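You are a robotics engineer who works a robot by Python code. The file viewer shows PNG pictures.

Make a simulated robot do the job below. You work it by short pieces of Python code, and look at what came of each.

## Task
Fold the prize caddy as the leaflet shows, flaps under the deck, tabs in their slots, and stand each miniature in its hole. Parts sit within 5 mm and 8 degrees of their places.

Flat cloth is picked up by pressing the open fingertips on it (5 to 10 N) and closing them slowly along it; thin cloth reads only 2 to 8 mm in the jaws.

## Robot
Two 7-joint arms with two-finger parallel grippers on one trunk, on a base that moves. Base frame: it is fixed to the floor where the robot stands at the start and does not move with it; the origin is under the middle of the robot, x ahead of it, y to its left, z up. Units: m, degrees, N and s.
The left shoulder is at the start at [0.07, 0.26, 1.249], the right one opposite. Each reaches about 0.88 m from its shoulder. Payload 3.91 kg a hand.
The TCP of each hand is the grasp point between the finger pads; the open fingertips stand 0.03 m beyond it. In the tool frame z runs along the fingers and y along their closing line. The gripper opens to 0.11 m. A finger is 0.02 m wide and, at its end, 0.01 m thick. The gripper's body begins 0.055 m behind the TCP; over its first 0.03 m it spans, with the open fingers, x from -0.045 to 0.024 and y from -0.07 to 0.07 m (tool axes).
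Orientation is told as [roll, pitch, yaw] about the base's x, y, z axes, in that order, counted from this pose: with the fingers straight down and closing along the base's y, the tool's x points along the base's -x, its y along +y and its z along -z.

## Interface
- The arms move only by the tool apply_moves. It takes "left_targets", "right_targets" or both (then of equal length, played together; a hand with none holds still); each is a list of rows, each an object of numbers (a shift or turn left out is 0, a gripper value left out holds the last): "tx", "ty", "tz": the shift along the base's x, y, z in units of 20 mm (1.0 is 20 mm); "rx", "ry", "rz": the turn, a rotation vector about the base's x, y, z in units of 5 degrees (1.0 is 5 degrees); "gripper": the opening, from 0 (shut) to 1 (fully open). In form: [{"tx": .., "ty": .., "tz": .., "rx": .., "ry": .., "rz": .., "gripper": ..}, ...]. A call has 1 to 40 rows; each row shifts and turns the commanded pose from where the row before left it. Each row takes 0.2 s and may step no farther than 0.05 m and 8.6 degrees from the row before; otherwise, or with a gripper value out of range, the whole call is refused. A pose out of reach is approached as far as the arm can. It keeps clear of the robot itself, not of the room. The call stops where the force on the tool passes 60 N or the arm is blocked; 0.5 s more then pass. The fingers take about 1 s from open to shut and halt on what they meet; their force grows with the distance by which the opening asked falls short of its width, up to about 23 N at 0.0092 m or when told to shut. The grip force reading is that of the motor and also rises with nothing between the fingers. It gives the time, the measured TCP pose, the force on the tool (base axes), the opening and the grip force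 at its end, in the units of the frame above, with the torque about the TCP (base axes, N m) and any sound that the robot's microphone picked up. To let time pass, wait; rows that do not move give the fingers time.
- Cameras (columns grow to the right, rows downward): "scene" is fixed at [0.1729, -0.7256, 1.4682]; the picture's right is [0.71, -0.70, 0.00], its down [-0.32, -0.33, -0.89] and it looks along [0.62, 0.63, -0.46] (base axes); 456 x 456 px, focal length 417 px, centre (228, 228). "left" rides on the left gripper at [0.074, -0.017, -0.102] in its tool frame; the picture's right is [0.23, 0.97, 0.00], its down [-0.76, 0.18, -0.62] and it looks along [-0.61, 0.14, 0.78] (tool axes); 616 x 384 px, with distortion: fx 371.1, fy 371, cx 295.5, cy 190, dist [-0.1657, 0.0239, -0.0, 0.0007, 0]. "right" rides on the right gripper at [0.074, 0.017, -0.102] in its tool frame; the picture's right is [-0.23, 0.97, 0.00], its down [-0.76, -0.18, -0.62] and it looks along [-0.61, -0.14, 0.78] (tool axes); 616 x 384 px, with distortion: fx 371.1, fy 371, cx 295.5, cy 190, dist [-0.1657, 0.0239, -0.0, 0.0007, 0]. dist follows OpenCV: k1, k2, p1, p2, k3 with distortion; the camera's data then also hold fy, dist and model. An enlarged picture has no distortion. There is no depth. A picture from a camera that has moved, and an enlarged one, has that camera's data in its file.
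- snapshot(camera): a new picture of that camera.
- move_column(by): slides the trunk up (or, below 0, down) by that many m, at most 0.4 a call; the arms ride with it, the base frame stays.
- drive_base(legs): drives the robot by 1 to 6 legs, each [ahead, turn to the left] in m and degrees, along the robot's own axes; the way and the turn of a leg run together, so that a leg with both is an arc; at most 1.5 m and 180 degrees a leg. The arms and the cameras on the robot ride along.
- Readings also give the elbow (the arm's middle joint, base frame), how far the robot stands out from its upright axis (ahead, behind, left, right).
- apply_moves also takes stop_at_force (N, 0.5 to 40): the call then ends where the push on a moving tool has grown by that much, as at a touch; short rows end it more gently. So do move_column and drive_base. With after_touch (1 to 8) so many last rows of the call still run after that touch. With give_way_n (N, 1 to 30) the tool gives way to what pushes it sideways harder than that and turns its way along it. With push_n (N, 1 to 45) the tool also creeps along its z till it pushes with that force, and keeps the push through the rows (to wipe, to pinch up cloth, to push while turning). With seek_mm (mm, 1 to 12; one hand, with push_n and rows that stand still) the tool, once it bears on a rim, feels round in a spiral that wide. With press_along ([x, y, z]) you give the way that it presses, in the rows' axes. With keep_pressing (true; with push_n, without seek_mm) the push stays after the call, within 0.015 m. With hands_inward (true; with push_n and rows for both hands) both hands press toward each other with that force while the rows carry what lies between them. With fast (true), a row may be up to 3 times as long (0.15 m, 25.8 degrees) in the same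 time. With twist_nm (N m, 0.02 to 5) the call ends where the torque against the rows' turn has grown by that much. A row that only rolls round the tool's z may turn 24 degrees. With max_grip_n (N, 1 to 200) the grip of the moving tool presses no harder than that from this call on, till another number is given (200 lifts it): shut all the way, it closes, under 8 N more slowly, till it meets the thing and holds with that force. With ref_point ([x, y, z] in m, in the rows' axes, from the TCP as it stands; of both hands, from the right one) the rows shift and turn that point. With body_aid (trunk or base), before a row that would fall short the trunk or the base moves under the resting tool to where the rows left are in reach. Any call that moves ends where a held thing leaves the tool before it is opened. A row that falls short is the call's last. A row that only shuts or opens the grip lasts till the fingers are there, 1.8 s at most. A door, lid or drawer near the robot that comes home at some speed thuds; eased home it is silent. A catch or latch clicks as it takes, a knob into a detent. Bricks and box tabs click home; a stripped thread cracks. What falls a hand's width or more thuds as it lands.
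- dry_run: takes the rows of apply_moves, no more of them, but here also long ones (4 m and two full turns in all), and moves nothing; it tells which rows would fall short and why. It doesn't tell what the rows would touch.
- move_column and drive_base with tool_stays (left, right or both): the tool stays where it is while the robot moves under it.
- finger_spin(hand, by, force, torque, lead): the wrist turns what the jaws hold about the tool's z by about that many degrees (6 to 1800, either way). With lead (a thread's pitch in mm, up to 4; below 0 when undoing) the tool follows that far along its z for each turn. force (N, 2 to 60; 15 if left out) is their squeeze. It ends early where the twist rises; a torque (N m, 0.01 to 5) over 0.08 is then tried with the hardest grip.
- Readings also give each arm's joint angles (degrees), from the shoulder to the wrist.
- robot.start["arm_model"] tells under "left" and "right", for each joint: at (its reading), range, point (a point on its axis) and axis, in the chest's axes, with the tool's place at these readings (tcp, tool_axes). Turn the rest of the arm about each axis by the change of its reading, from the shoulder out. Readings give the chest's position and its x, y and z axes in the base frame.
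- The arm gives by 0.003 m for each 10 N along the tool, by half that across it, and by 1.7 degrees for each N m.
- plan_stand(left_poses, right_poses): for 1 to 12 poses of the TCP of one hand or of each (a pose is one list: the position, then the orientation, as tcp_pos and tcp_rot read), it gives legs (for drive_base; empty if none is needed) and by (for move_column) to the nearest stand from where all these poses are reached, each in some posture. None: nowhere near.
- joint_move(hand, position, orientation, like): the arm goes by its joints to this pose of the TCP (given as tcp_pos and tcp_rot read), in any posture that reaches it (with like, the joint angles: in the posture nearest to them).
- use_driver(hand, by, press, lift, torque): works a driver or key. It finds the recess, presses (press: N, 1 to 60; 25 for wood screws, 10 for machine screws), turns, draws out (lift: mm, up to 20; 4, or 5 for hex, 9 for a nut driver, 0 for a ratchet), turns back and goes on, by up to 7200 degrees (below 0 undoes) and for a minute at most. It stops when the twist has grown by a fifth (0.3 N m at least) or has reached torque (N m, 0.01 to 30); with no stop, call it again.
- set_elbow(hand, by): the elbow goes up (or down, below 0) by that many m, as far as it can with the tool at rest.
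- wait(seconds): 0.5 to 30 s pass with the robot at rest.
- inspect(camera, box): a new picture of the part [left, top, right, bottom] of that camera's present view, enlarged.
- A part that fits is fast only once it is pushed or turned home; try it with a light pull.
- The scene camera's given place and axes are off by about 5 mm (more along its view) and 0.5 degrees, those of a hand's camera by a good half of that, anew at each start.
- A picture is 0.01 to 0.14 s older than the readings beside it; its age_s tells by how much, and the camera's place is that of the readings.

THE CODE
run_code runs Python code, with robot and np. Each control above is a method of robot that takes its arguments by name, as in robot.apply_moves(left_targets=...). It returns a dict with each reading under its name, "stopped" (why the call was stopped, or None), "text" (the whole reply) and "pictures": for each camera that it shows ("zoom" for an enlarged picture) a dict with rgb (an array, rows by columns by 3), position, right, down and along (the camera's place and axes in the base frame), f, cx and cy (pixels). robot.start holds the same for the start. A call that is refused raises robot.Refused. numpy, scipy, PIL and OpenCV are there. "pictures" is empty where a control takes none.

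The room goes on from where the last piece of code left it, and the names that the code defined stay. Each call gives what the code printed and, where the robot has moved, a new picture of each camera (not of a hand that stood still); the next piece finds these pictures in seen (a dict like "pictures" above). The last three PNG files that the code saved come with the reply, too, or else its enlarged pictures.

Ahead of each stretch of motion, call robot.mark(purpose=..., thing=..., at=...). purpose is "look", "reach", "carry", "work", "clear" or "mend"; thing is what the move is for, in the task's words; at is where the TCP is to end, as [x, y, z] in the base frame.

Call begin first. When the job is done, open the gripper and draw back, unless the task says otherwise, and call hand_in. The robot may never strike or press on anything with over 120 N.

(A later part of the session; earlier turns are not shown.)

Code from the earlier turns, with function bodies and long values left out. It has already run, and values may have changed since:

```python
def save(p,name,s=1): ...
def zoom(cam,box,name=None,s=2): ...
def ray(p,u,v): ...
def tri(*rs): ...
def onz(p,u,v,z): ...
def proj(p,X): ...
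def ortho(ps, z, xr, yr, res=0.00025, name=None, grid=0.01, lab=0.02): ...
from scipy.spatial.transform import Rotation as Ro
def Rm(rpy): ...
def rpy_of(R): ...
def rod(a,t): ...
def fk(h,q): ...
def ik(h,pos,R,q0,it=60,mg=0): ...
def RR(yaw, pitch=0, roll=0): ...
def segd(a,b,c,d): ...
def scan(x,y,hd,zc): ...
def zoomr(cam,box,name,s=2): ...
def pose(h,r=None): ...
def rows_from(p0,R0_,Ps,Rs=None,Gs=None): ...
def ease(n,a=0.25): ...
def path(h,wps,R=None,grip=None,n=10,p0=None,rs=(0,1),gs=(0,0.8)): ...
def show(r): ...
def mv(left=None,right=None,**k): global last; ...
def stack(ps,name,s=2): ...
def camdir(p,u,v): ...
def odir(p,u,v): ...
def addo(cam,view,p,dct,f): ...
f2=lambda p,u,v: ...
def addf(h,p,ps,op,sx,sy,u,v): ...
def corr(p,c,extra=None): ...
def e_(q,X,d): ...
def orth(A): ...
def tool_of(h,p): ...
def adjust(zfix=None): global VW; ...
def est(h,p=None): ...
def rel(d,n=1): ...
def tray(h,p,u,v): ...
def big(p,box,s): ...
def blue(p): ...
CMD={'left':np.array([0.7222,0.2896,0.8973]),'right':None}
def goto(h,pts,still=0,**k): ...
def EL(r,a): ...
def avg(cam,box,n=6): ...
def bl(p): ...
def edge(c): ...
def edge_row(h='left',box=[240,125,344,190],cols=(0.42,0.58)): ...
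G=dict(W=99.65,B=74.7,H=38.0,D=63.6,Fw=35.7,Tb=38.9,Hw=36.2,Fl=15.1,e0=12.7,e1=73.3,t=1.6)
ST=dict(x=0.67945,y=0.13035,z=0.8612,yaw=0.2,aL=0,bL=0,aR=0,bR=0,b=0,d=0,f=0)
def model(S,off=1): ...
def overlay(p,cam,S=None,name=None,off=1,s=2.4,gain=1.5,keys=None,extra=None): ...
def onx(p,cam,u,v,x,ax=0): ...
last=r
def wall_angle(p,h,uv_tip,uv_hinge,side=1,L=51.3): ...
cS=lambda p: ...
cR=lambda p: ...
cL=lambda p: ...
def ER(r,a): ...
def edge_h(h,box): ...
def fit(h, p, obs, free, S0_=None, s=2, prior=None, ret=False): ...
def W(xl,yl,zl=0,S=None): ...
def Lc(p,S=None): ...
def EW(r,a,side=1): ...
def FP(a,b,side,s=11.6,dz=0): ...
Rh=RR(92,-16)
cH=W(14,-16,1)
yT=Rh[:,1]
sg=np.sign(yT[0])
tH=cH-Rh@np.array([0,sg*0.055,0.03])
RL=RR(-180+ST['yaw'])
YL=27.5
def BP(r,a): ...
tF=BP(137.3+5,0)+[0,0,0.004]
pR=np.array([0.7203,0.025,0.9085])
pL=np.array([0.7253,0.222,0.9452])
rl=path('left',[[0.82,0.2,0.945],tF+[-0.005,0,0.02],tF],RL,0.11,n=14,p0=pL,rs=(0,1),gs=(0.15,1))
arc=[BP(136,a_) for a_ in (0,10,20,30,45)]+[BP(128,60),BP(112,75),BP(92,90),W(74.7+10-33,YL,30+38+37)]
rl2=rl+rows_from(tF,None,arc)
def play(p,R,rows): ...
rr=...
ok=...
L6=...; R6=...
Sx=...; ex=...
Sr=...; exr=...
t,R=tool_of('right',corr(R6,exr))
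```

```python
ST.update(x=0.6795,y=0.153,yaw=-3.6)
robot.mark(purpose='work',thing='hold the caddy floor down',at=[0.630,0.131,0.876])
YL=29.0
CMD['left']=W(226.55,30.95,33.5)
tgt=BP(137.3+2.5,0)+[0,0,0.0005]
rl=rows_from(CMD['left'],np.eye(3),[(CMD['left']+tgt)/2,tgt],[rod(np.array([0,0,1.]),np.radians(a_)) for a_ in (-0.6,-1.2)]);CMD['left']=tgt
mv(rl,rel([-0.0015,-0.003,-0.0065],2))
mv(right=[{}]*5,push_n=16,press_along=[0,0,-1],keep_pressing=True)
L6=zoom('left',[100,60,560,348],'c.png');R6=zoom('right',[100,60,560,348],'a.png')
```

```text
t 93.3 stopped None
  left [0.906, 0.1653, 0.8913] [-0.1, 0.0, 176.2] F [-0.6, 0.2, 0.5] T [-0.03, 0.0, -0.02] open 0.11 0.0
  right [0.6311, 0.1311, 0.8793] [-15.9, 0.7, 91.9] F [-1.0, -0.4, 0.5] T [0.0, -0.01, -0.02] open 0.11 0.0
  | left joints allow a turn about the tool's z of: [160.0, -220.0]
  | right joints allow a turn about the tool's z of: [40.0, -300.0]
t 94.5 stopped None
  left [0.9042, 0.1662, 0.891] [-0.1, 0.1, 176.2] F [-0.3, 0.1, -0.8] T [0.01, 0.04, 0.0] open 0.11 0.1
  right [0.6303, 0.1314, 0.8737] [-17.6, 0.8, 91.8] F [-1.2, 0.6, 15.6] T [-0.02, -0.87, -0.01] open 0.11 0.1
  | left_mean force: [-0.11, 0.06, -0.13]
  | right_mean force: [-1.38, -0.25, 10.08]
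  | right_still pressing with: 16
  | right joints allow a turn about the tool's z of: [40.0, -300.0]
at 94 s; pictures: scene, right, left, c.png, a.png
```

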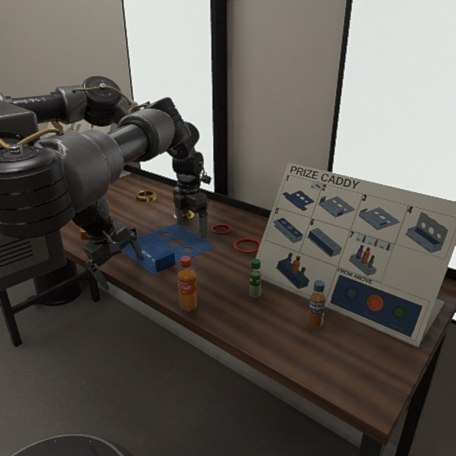

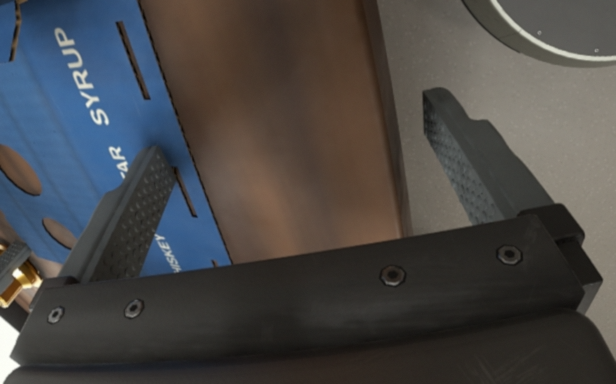

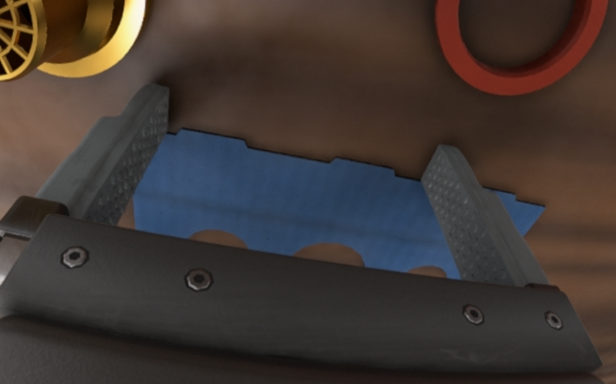

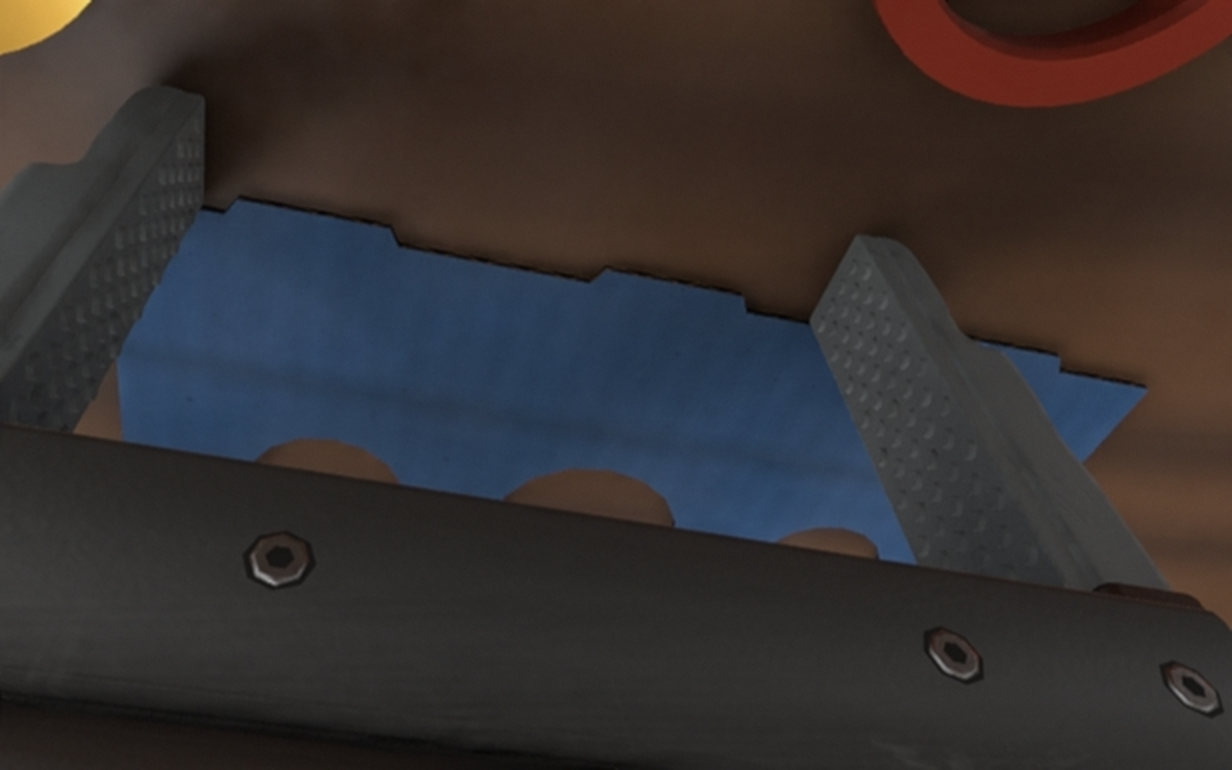

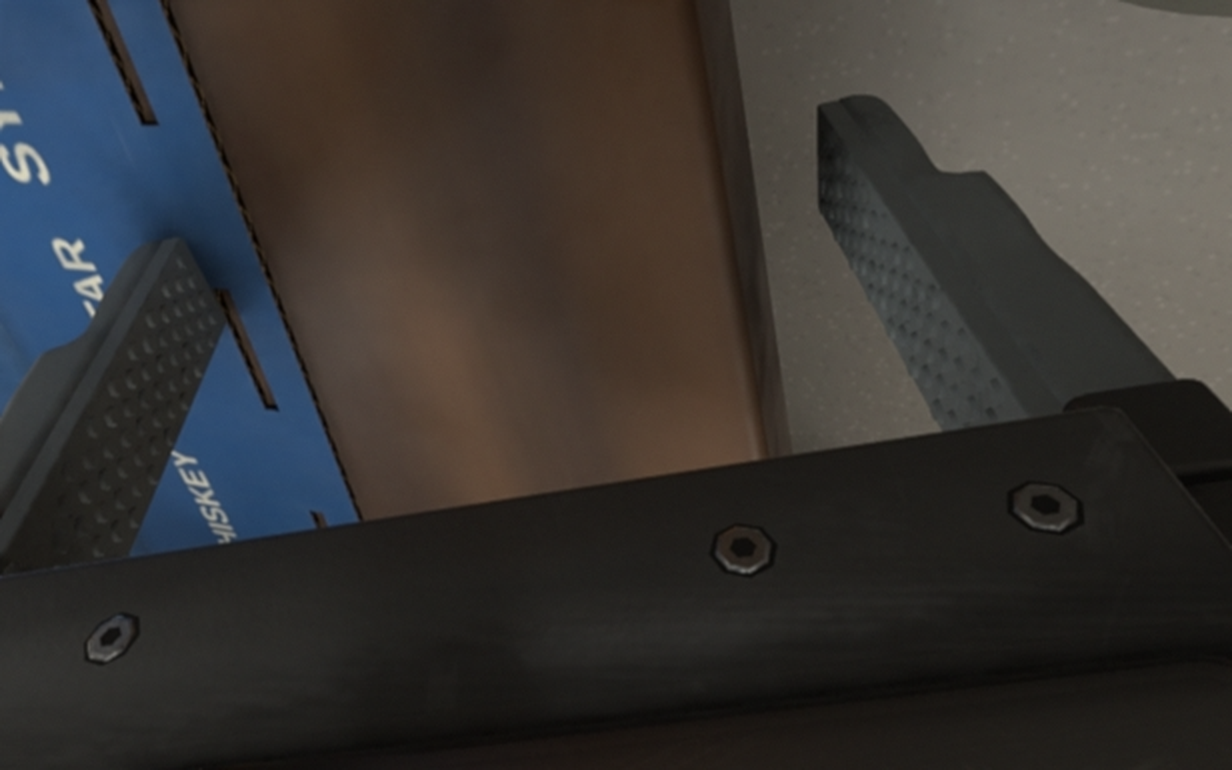

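```python
Sx,ex=fit('left',L6,[('front',1,1,1146,387),('front',2,1,1060,373),('front',6,1,747,313),('front',9,1,589,283),('front',10,1,399,247),('front',13,1,224,213),('front',12,1,239,199),('front',11,1,392,230),('front',8,1,606,270),('front',7,1,745,297)],['x','y','yaw'])
t,R=tool_of('left',corr(L6,ex));print(Lc(t,Sx),Lc(CMD['left']))
for sy in (-1,1): print(Lc(t+R@np.array([-0.01,sy*0.06,0.03]),Sx))
lc=Lc(t,Sx);CMD['left']=W(lc[0],lc[1],30.0)
def far_edge(name=None):
    out=[];ps=[]
    for box,u in (([150,110,254,175],150),([360,150,464,215],300)):
        p=zoom('left',box);ps.append(p);x=p['rgb'].astype(float)
        c=((x[:,u-4:u+5,2]-x[:,u-4:u+5,0])/(x[:,u-4:u+5].sum(2)+1)).mean(1);k=int(np.argmax(c>0.1))
        o,d=tray('left',p,u+0.5,k);X=o+d*(-0.0097-o[0])/d[0];out.append((k,round(1000*(0.03-X[2]),2),round(1000*X[1])))
    print('   edge (row, top over tip mm, tool y)',out)
    if name: stack(ps,name)
    return out
robot.mark(purpose='reach',thing='far edge of the long panel',at=list(map(float,BP(137.3,0))))
goto('left',[BP(138,0)+[0,0,-0.0004],BP(136.3,0)+[0,0,-0.0005],BP(134.8,0)+[0,0,-0.0005]],still=3)
far_edge('a.png')
```

```text
{'x': 0.6803, 'y': 0.1519, 'yaw': -3.5286} res [ 2.   1.8 -2.3 -1.4 -0.9 -0.6  2.1 -0.1  0.4 -0.5  2.3  0.6 -2.1  0.4
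  0.2 -0.7 -0.8  0.2 -0.9 -0. ] camoff [ 0.  -0.3  0.4]
  tcp by card [0.9037 0.166  0.8909]
[222.1061  27.8642  29.8822] [224.5  29.   29.6]
[212.41    87.9127  -0.1206]
[211.8761 -32.0861  -0.1396]
t 95.7 stopped None
  left [0.9043, 0.1663, 0.8896] [0.1, 0.2, 176.3] F [3.2, -1.4, 1.8] T [0.06, -0.11, 0.12] open 0.11 0.1
  right [0.6302, 0.1313, 0.8735] [-17.6, 0.6, 91.8] F [-1.4, 0.2, 14.1] T [-0.06, -0.94, 0.0] open 0.11 0.1
  | left_mean force: [3.26, -1.41, 1.21]
  | right_mean force: [-1.83, 0.58, 15.43]
  | right_still pressing with: 16
  | left joints allow a turn about the tool's z of: [160.0, -220.0]
   edge (row, top over tip mm, tool y) [(152, np.float64(2.4), -52), (183, np.float64(2.17), 51)]
at 96 s; pictures: scene, a.png
```

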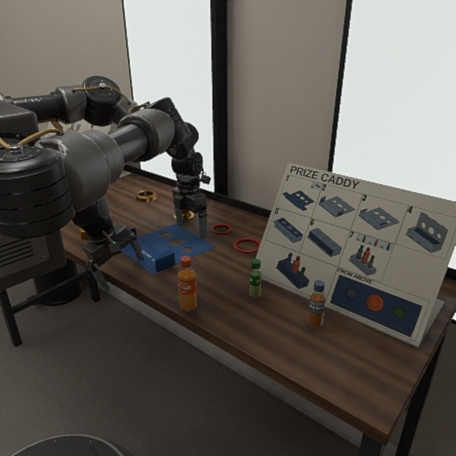

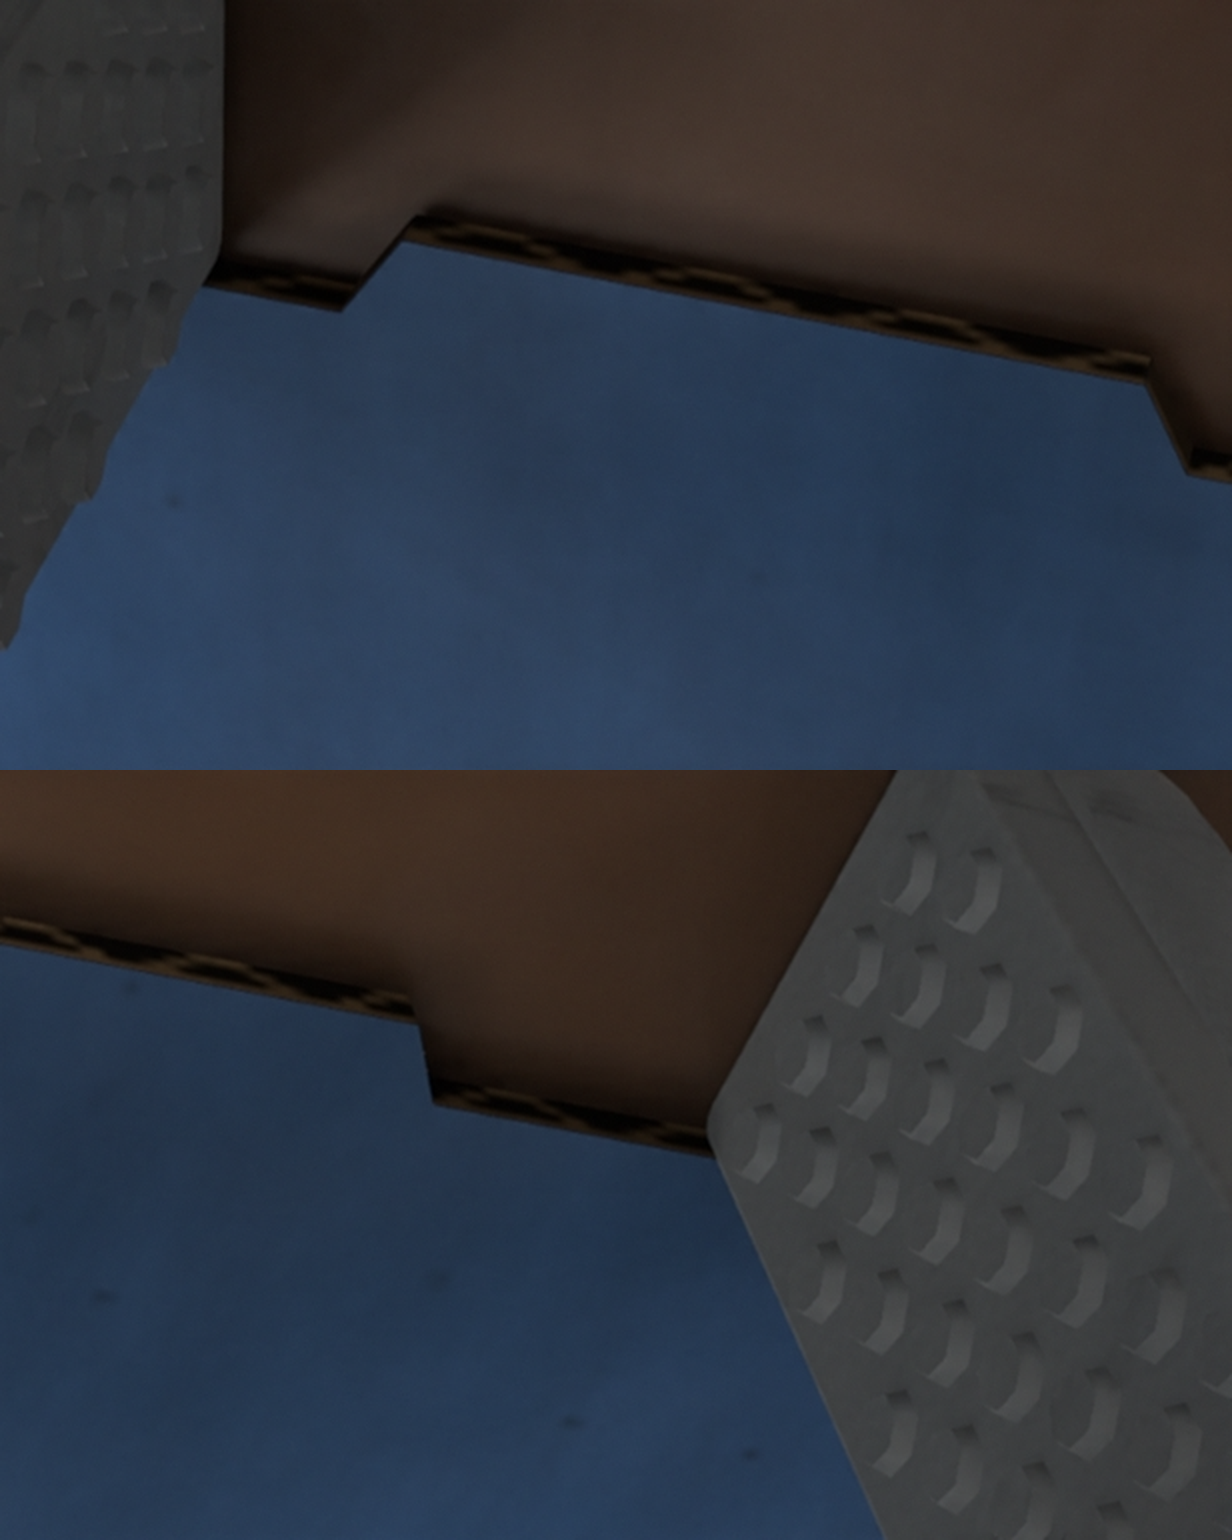

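```python
goto('left',[BP(134.3,0)+[0,0,-0.0013],BP(133.0,0)+[0,0,-0.0012]],still=2)
far_edge()
robot.mark(purpose='work',thing='fold the back wall up',at=list(map(float,BP(92,90))))
goto('left',[BP(132.8,0)+[0,0,0.0002],BP(132.8,0.7),BP(132.8,1.4)],still=2)
far_edge('a.png')
S6=zoom('scene',[130,185,230,285]);overlay(S6,'scene',ST,'b.png',keys=('base',))
```

```text
t 96.6 stopped None
  left [0.904, 0.1664, 0.8897] [0.0, 0.5, 176.4] F [6.7, -1.8, 1.9] T [-0.04, -0.13, 0.16] open 0.11 0.0
  right [0.6302, 0.1313, 0.8736] [-17.6, 0.6, 91.8] F [-2.6, -0.1, 16.1] T [-0.01, -0.92, 0.0] open 0.11 0.1
  | left_mean force: [6.14, -2.04, 2.35]
  | right_mean force: [-2.0, -0.13, 15.51]
  | right_still pressing with: 16
  | left joints allow a turn about the tool's z of: [160.0, -220.0]
   edge (row, top over tip mm, tool y) [(151, np.float64(2.26), -52), (183, np.float64(2.15), 51)]
t 97.7 stopped None
  left [0.9037, 0.1688, 0.8937] [0.0, 0.4, 176.5] F [4.9, -0.7, 0.0] T [-0.01, -0.17, 0.21] open 0.11 0.0
  right [0.6301, 0.1313, 0.8736] [-17.6, 0.6, 91.8] F [-3.4, -0.7, 14.8] T [-0.01, -0.93, -0.02] open 0.11 0.1
  | left_mean force: [4.57, -0.39, -0.17]
  | right_mean force: [-2.41, -0.84, 14.62]
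  | right_still pressing with: 16
  | left joints allow a turn about the tool's z of: [160.0, -210.0]
   edge (row, top over tip mm, tool y) [(152, np.float64(2.39), -52), (183, np.float64(2.15), 51)]
at 98 s; pictures: scene, left, a.png, b.png
```

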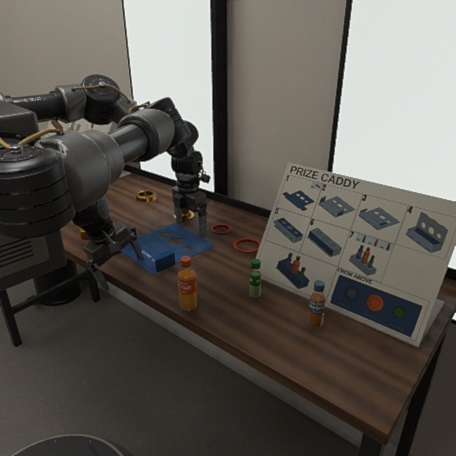

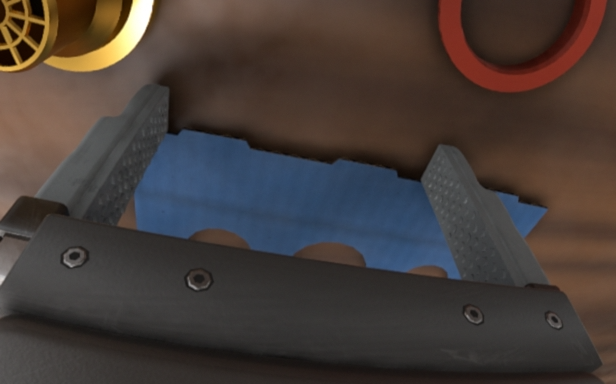

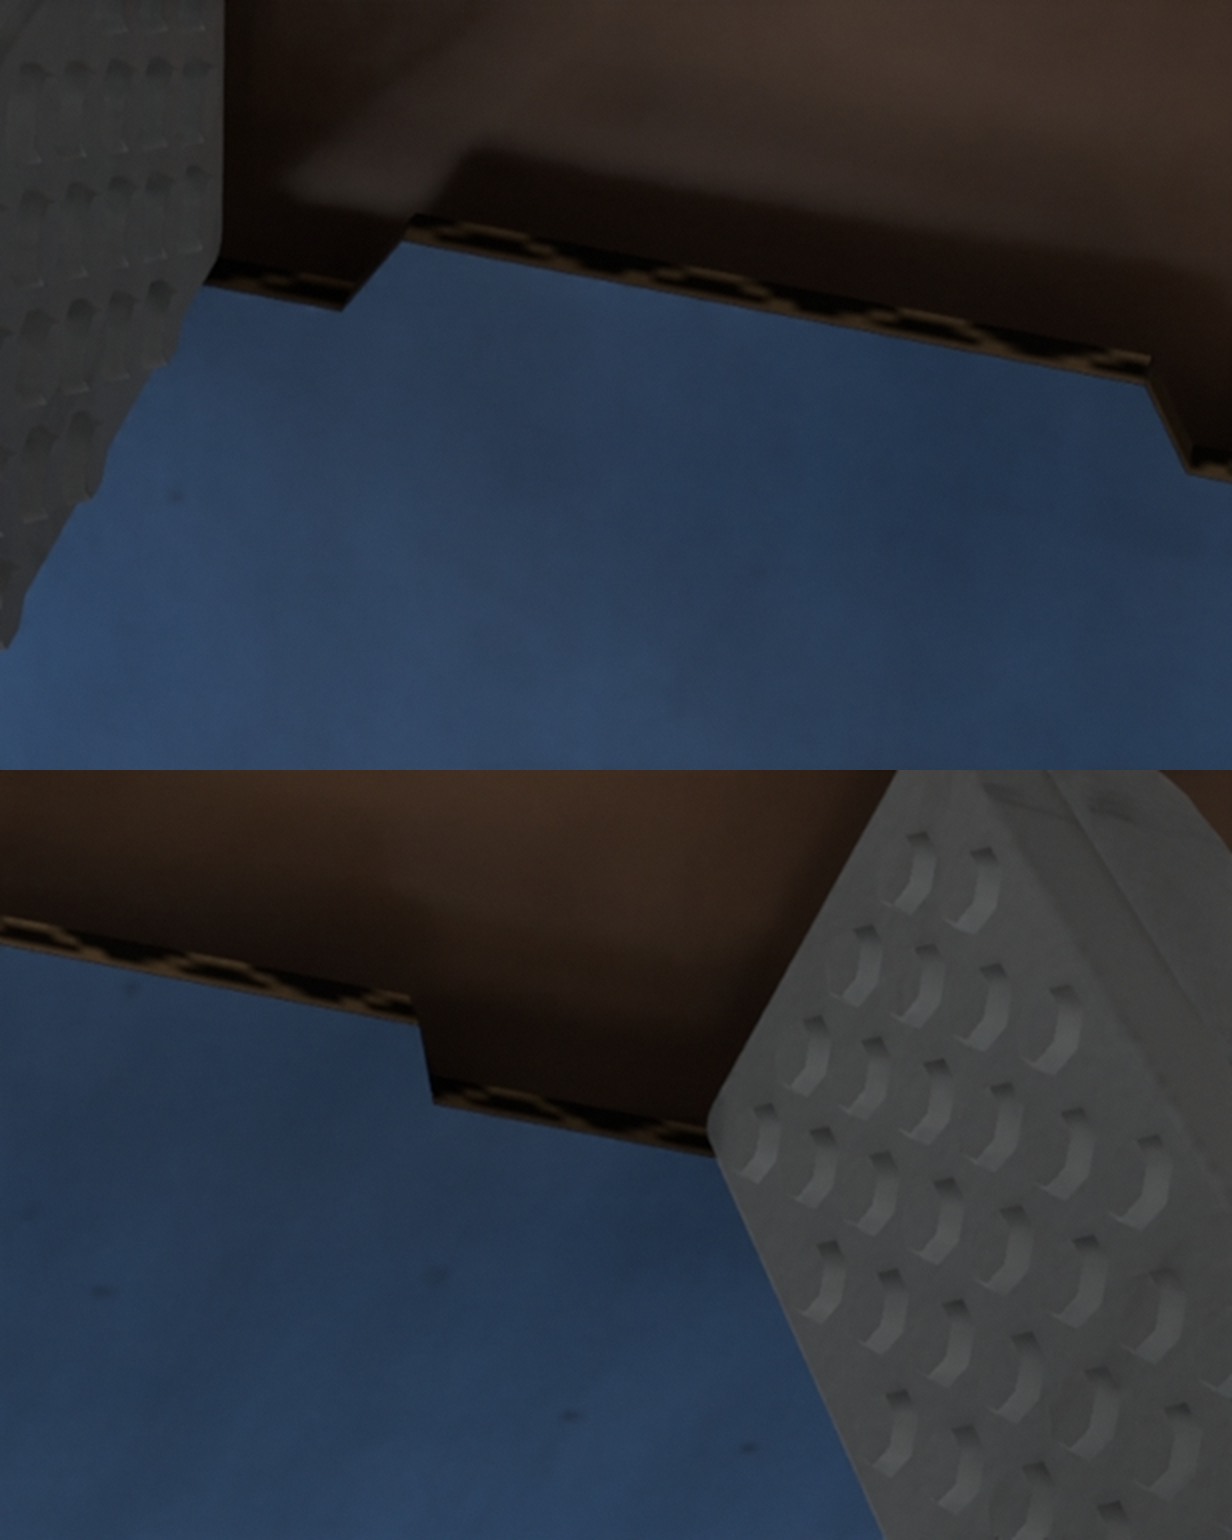

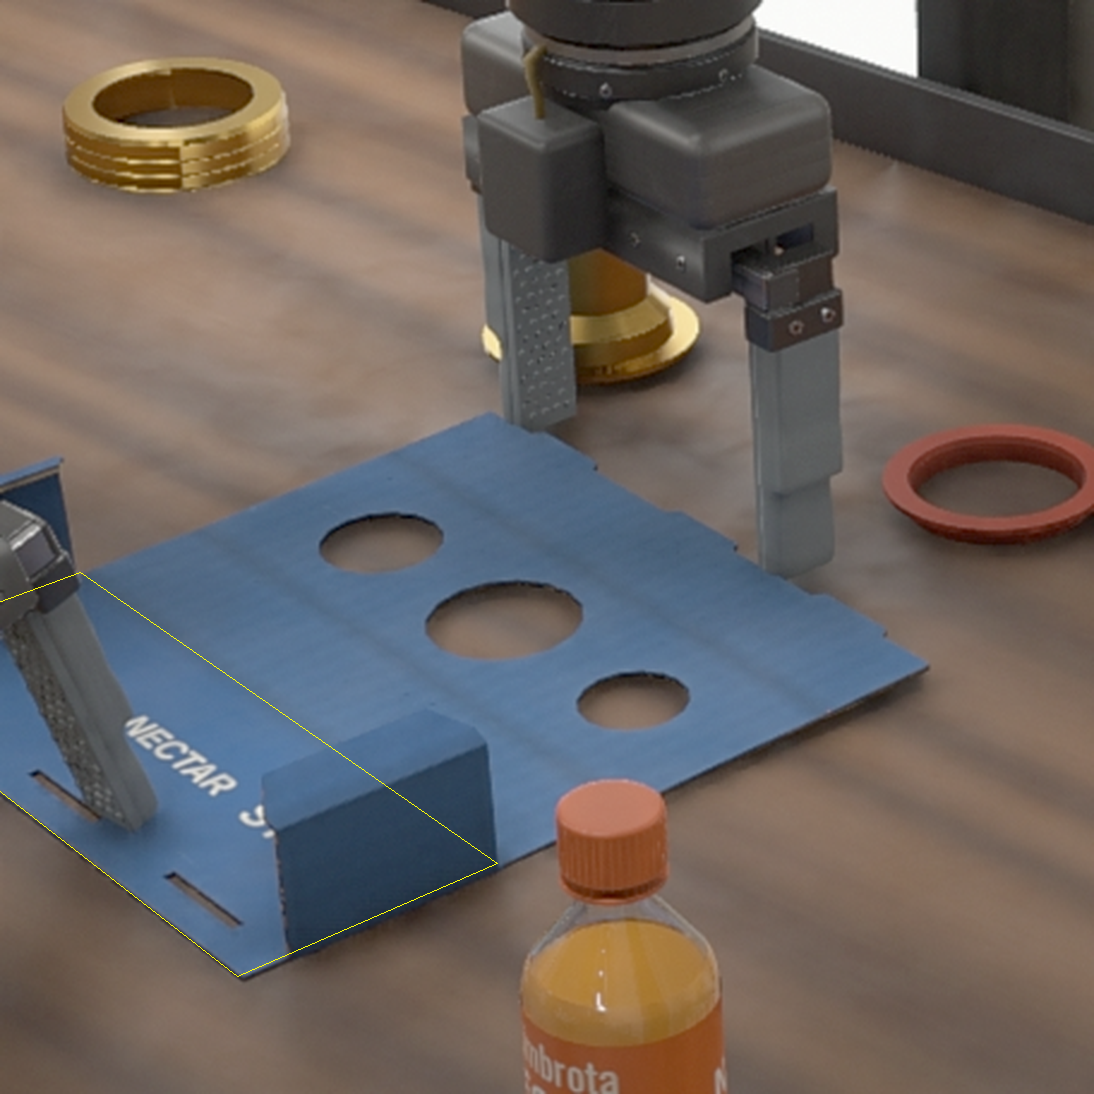

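```python
goto('left',[BP(132.2,2),BP(131.9,3),BP(131.8,4.2),BP(131.7,5.6),BP(131.7,7)],still=2)
fe=far_edge('a.png')
S6=zoom('scene',[130,185,230,285]);overlay(S6,'scene',dict(ST,b=4,d=3.5,f=1.5),'b.png',keys=('base','back','deck','front'))
```

```text
t 99.2 stopped None
  left [0.9006, 0.168, 0.9063] [-0.1, 0.6, 176.5] F [8.0, 0.2, 1.7] T [-0.05, -0.18, 0.16] open 0.11 0.0
  right [0.63, 0.1313, 0.8736] [-17.6, 0.6, 91.8] F [-3.7, -0.8, 15.8] T [0.02, -0.91, 0.01] open 0.11 0.2
  | left_mean force: [7.13, -0.08, 0.9]
  | right_mean force: [-3.13, -0.39, 16.16]
  | right_still pressing with: 16
  | left joints allow a turn about the tool's z of: [160.0, -210.0]
   edge (row, top over tip mm, tool y) [(159, np.float64(3.26), -52), (190, np.float64(3.13), 51)]
at 99 s; pictures: scene, left, a.png, b.png
```

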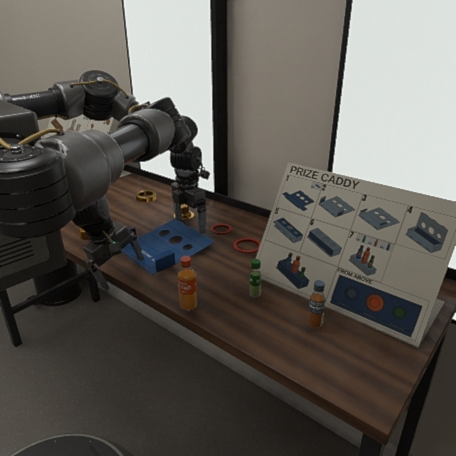

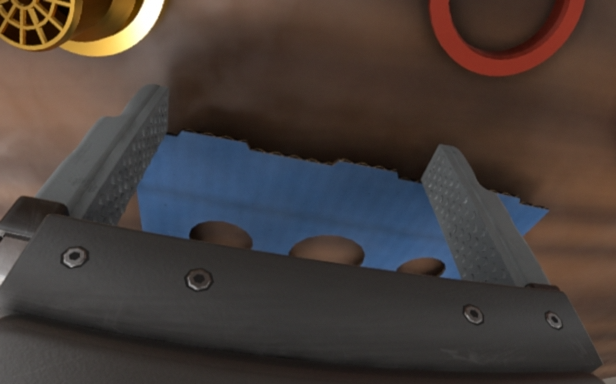

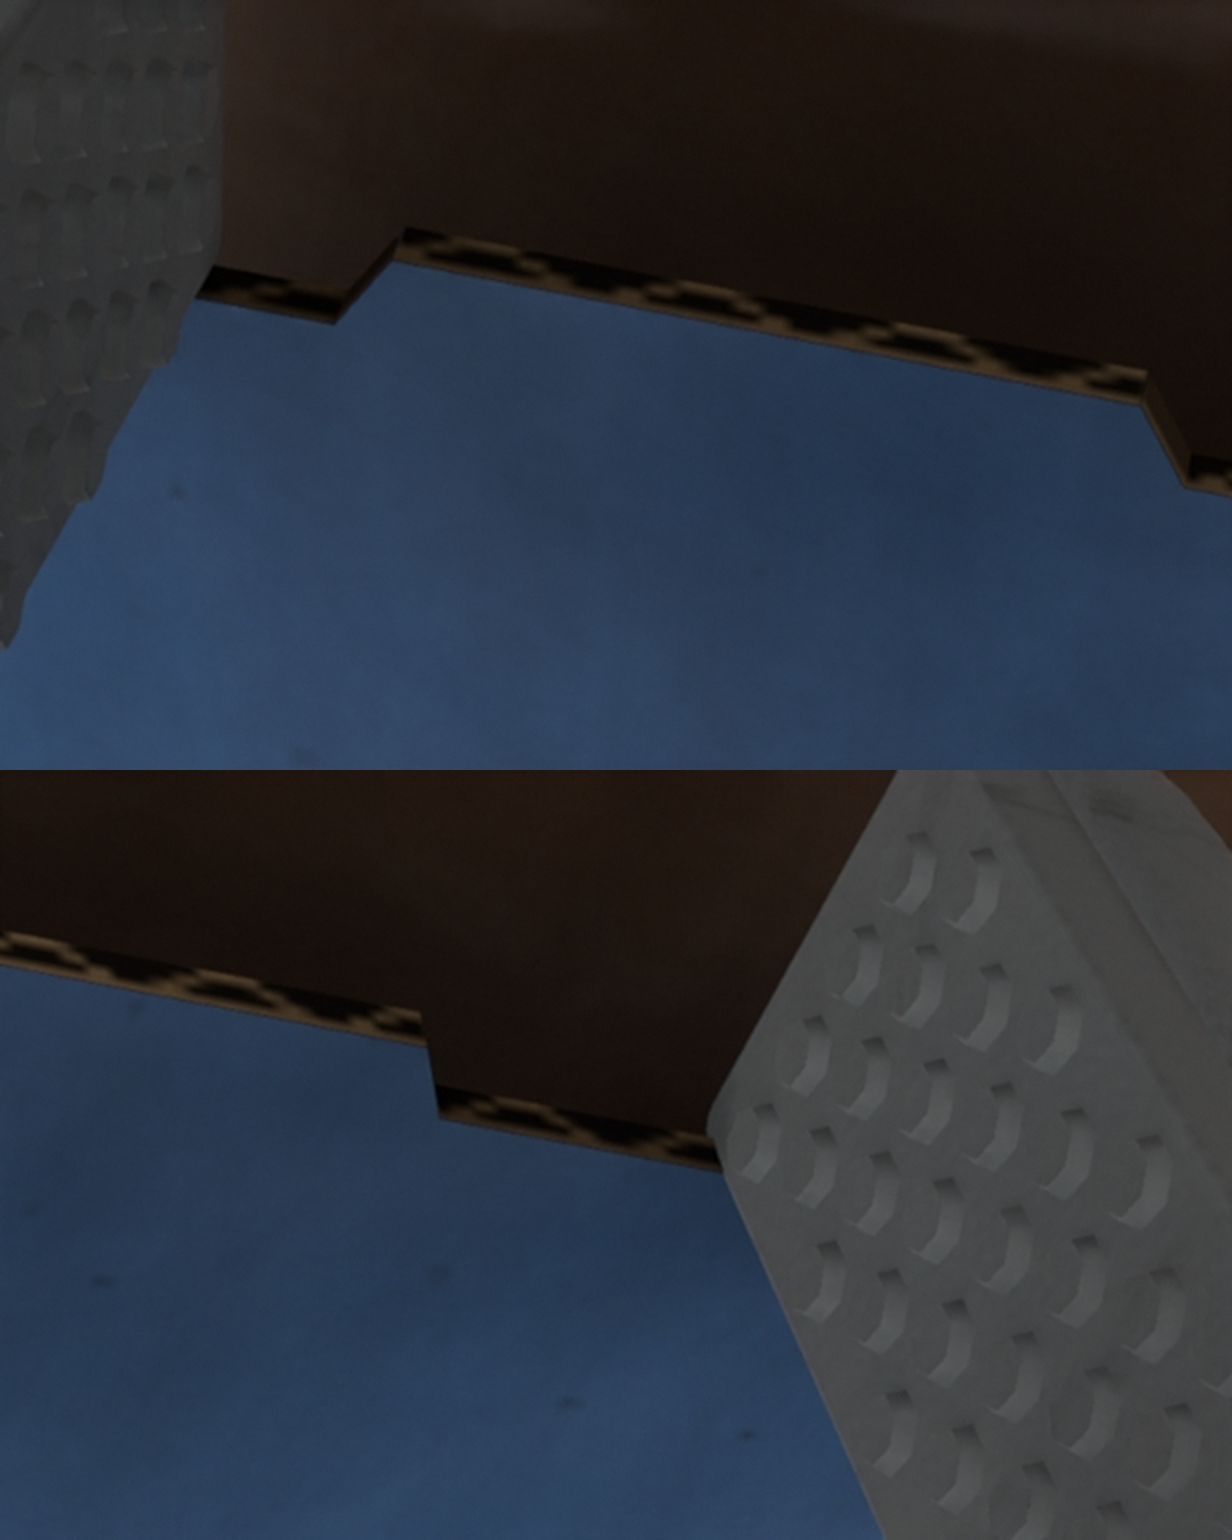

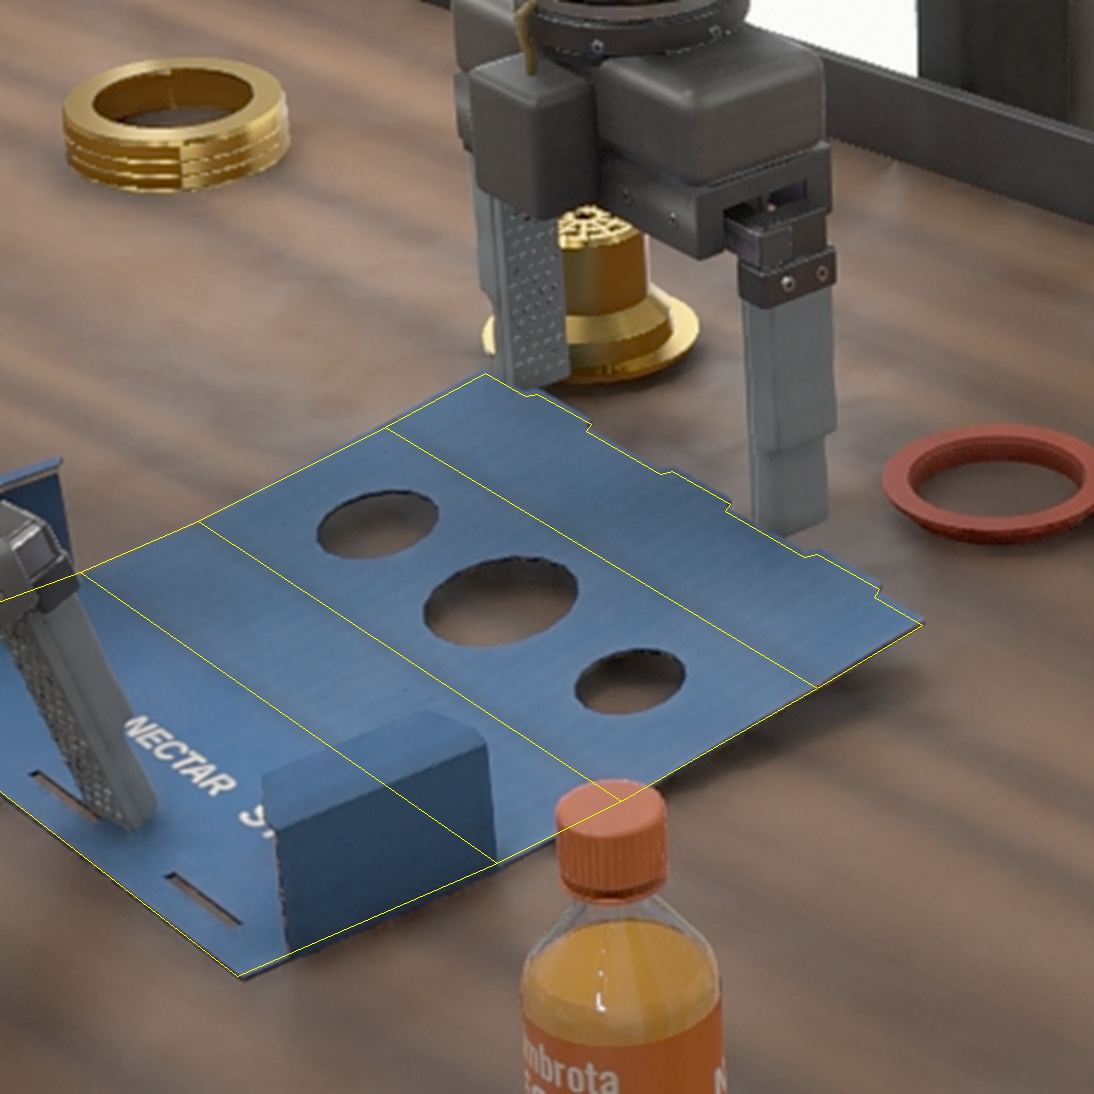

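```python
import inspect as _i
z=zoom('scene',[105,175,235,305],'a.png')
pl=robot.snapshot(camera='left')['pictures']['left'];save(pl,'b.png',2)
pr=robot.snapshot(camera='right')['pictures']['right'];save(pr,'c.png',2)
print(G)
```

```text
{'W': 99.65, 'B': 74.7, 'H': 38.0, 'D': 63.6, 'Fw': 35.7, 'Tb': 38.9, 'Hw': 36.2, 'Fl': 15.1, 'e0': 12.7, 'e1': 73.3, 't': 2.0}
at 99 s; pictures: a.png, b.png, c.png
```

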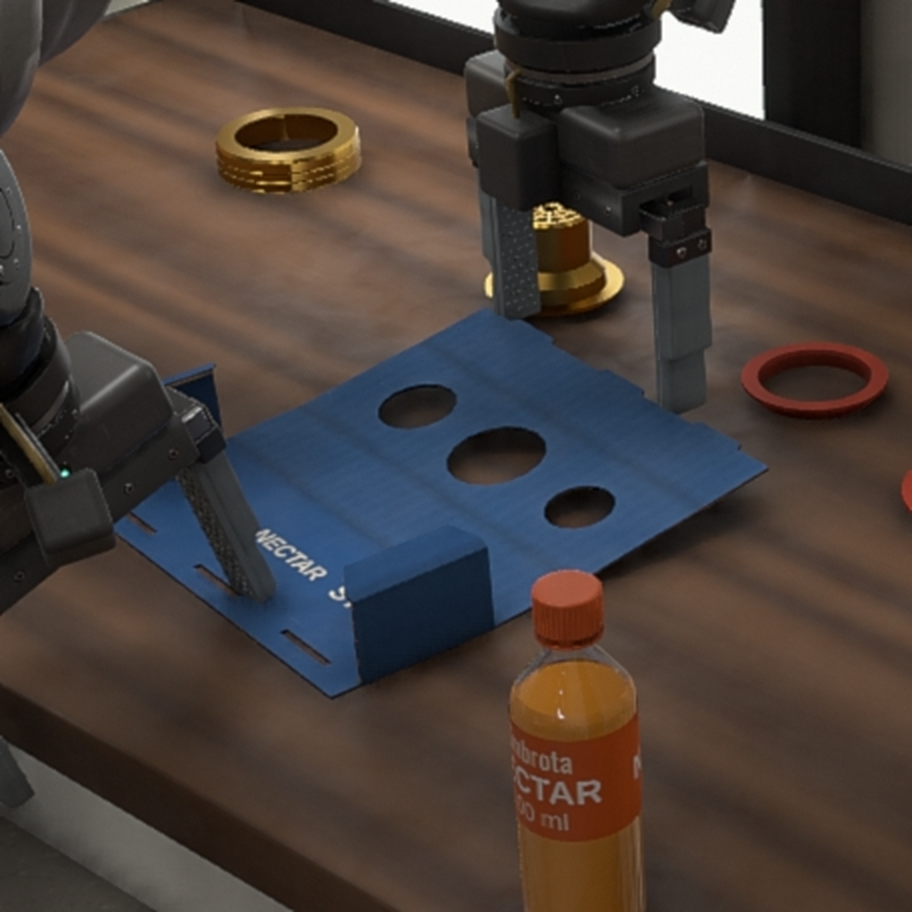

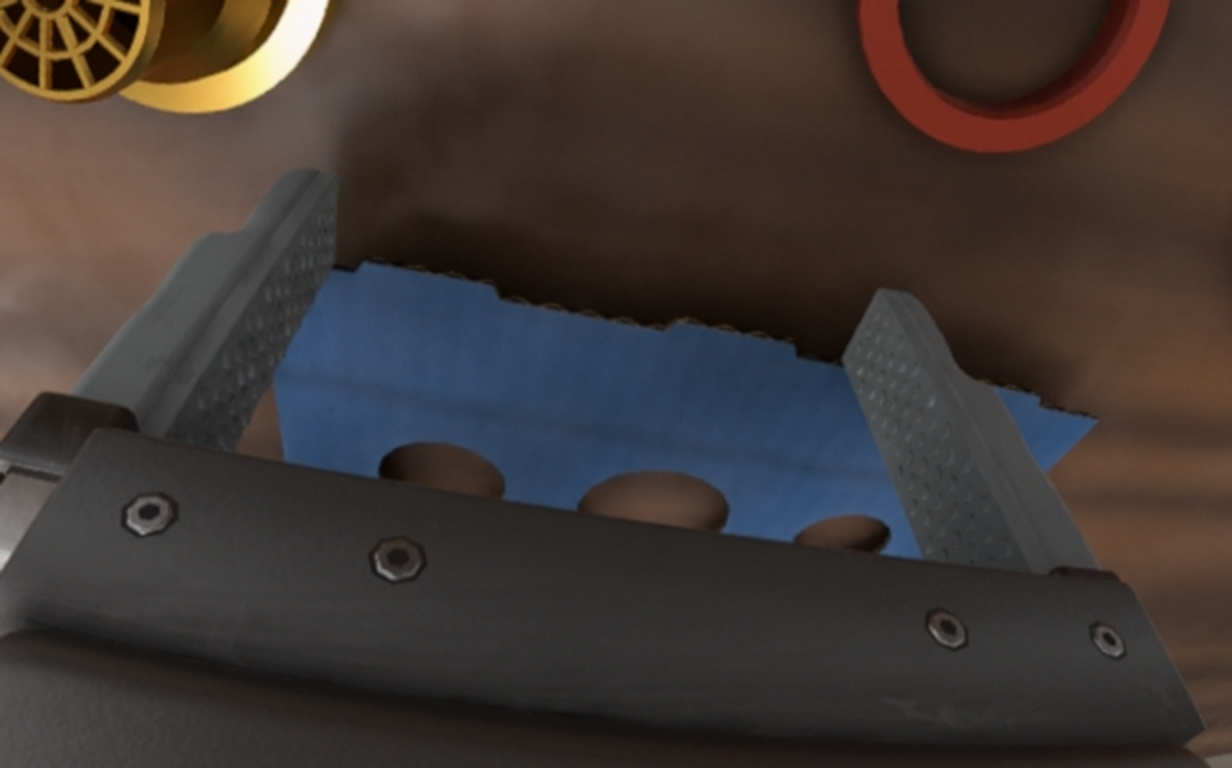

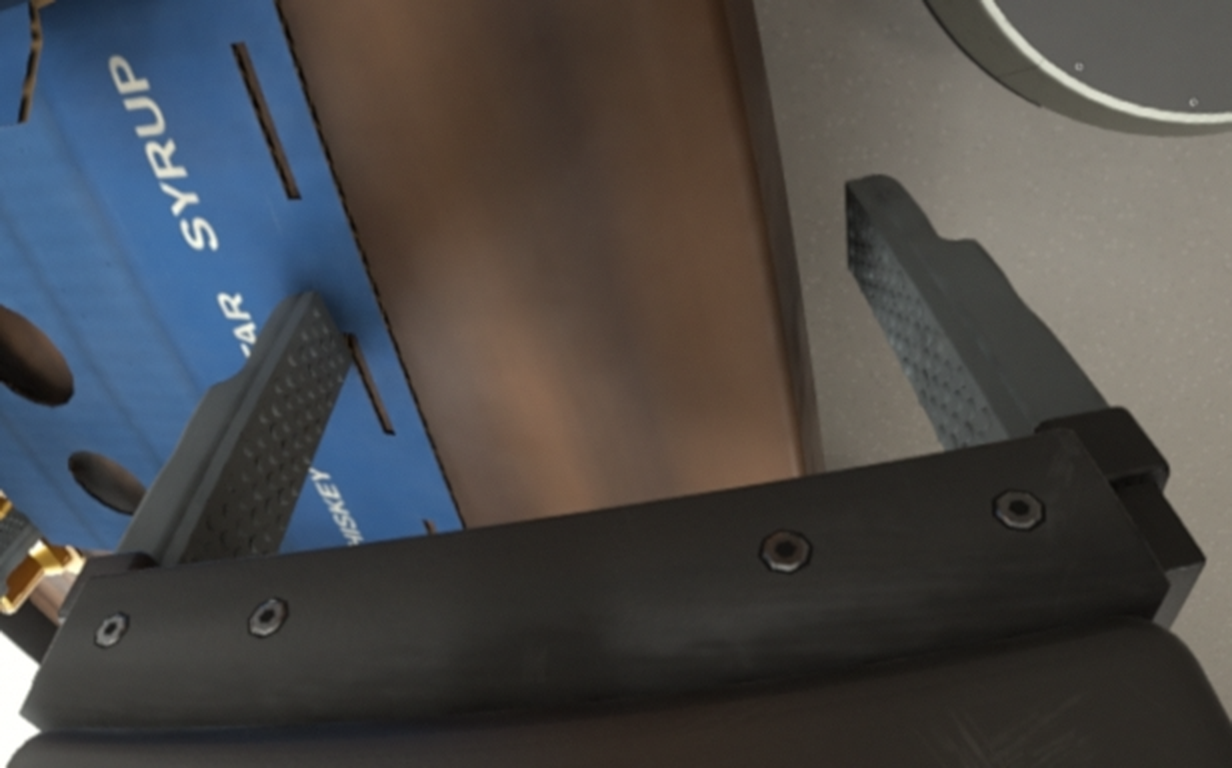

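```python
robot.mark(purpose='work',thing='caddy back wall',at=[float(x) for x in BP(131.7,16)])
goto('left',[BP(131.7,a) for a in (8,9.5,11.5,13.5,15,16)],still=2)
far_edge('b.png')
z=zoom('scene',[105,175,235,305]);overlay(z,'scene',dict(ST,b=11,d=6,f=2),'a.png',s=2)
```

```text
t 100.9 stopped None
  left [0.8977, 0.1674, 0.9281] [0.0, 0.5, 176.5] F [5.3, -0.8, 0.8] T [-0.04, -0.14, 0.17] open 0.11 0.1
  right [0.63, 0.1314, 0.8736] [-17.6, 0.6, 91.8] F [-3.8, -0.1, 15.4] T [-0.01, -0.89, -0.03] open 0.11 0.0
  | left_mean force: [5.89, -0.67, 1.13]
  | right_mean force: [-2.87, -0.47, 15.47]
  | right_still pressing with: 16
  | left joints allow a turn about the tool's z of: [160.0, -210.0]
   edge (row, top over tip mm, tool y) [(167, np.float64(4.26), -52), (195, np.float64(3.81), 50)]
at 101 s; pictures: scene, left, b.png, a.png
```

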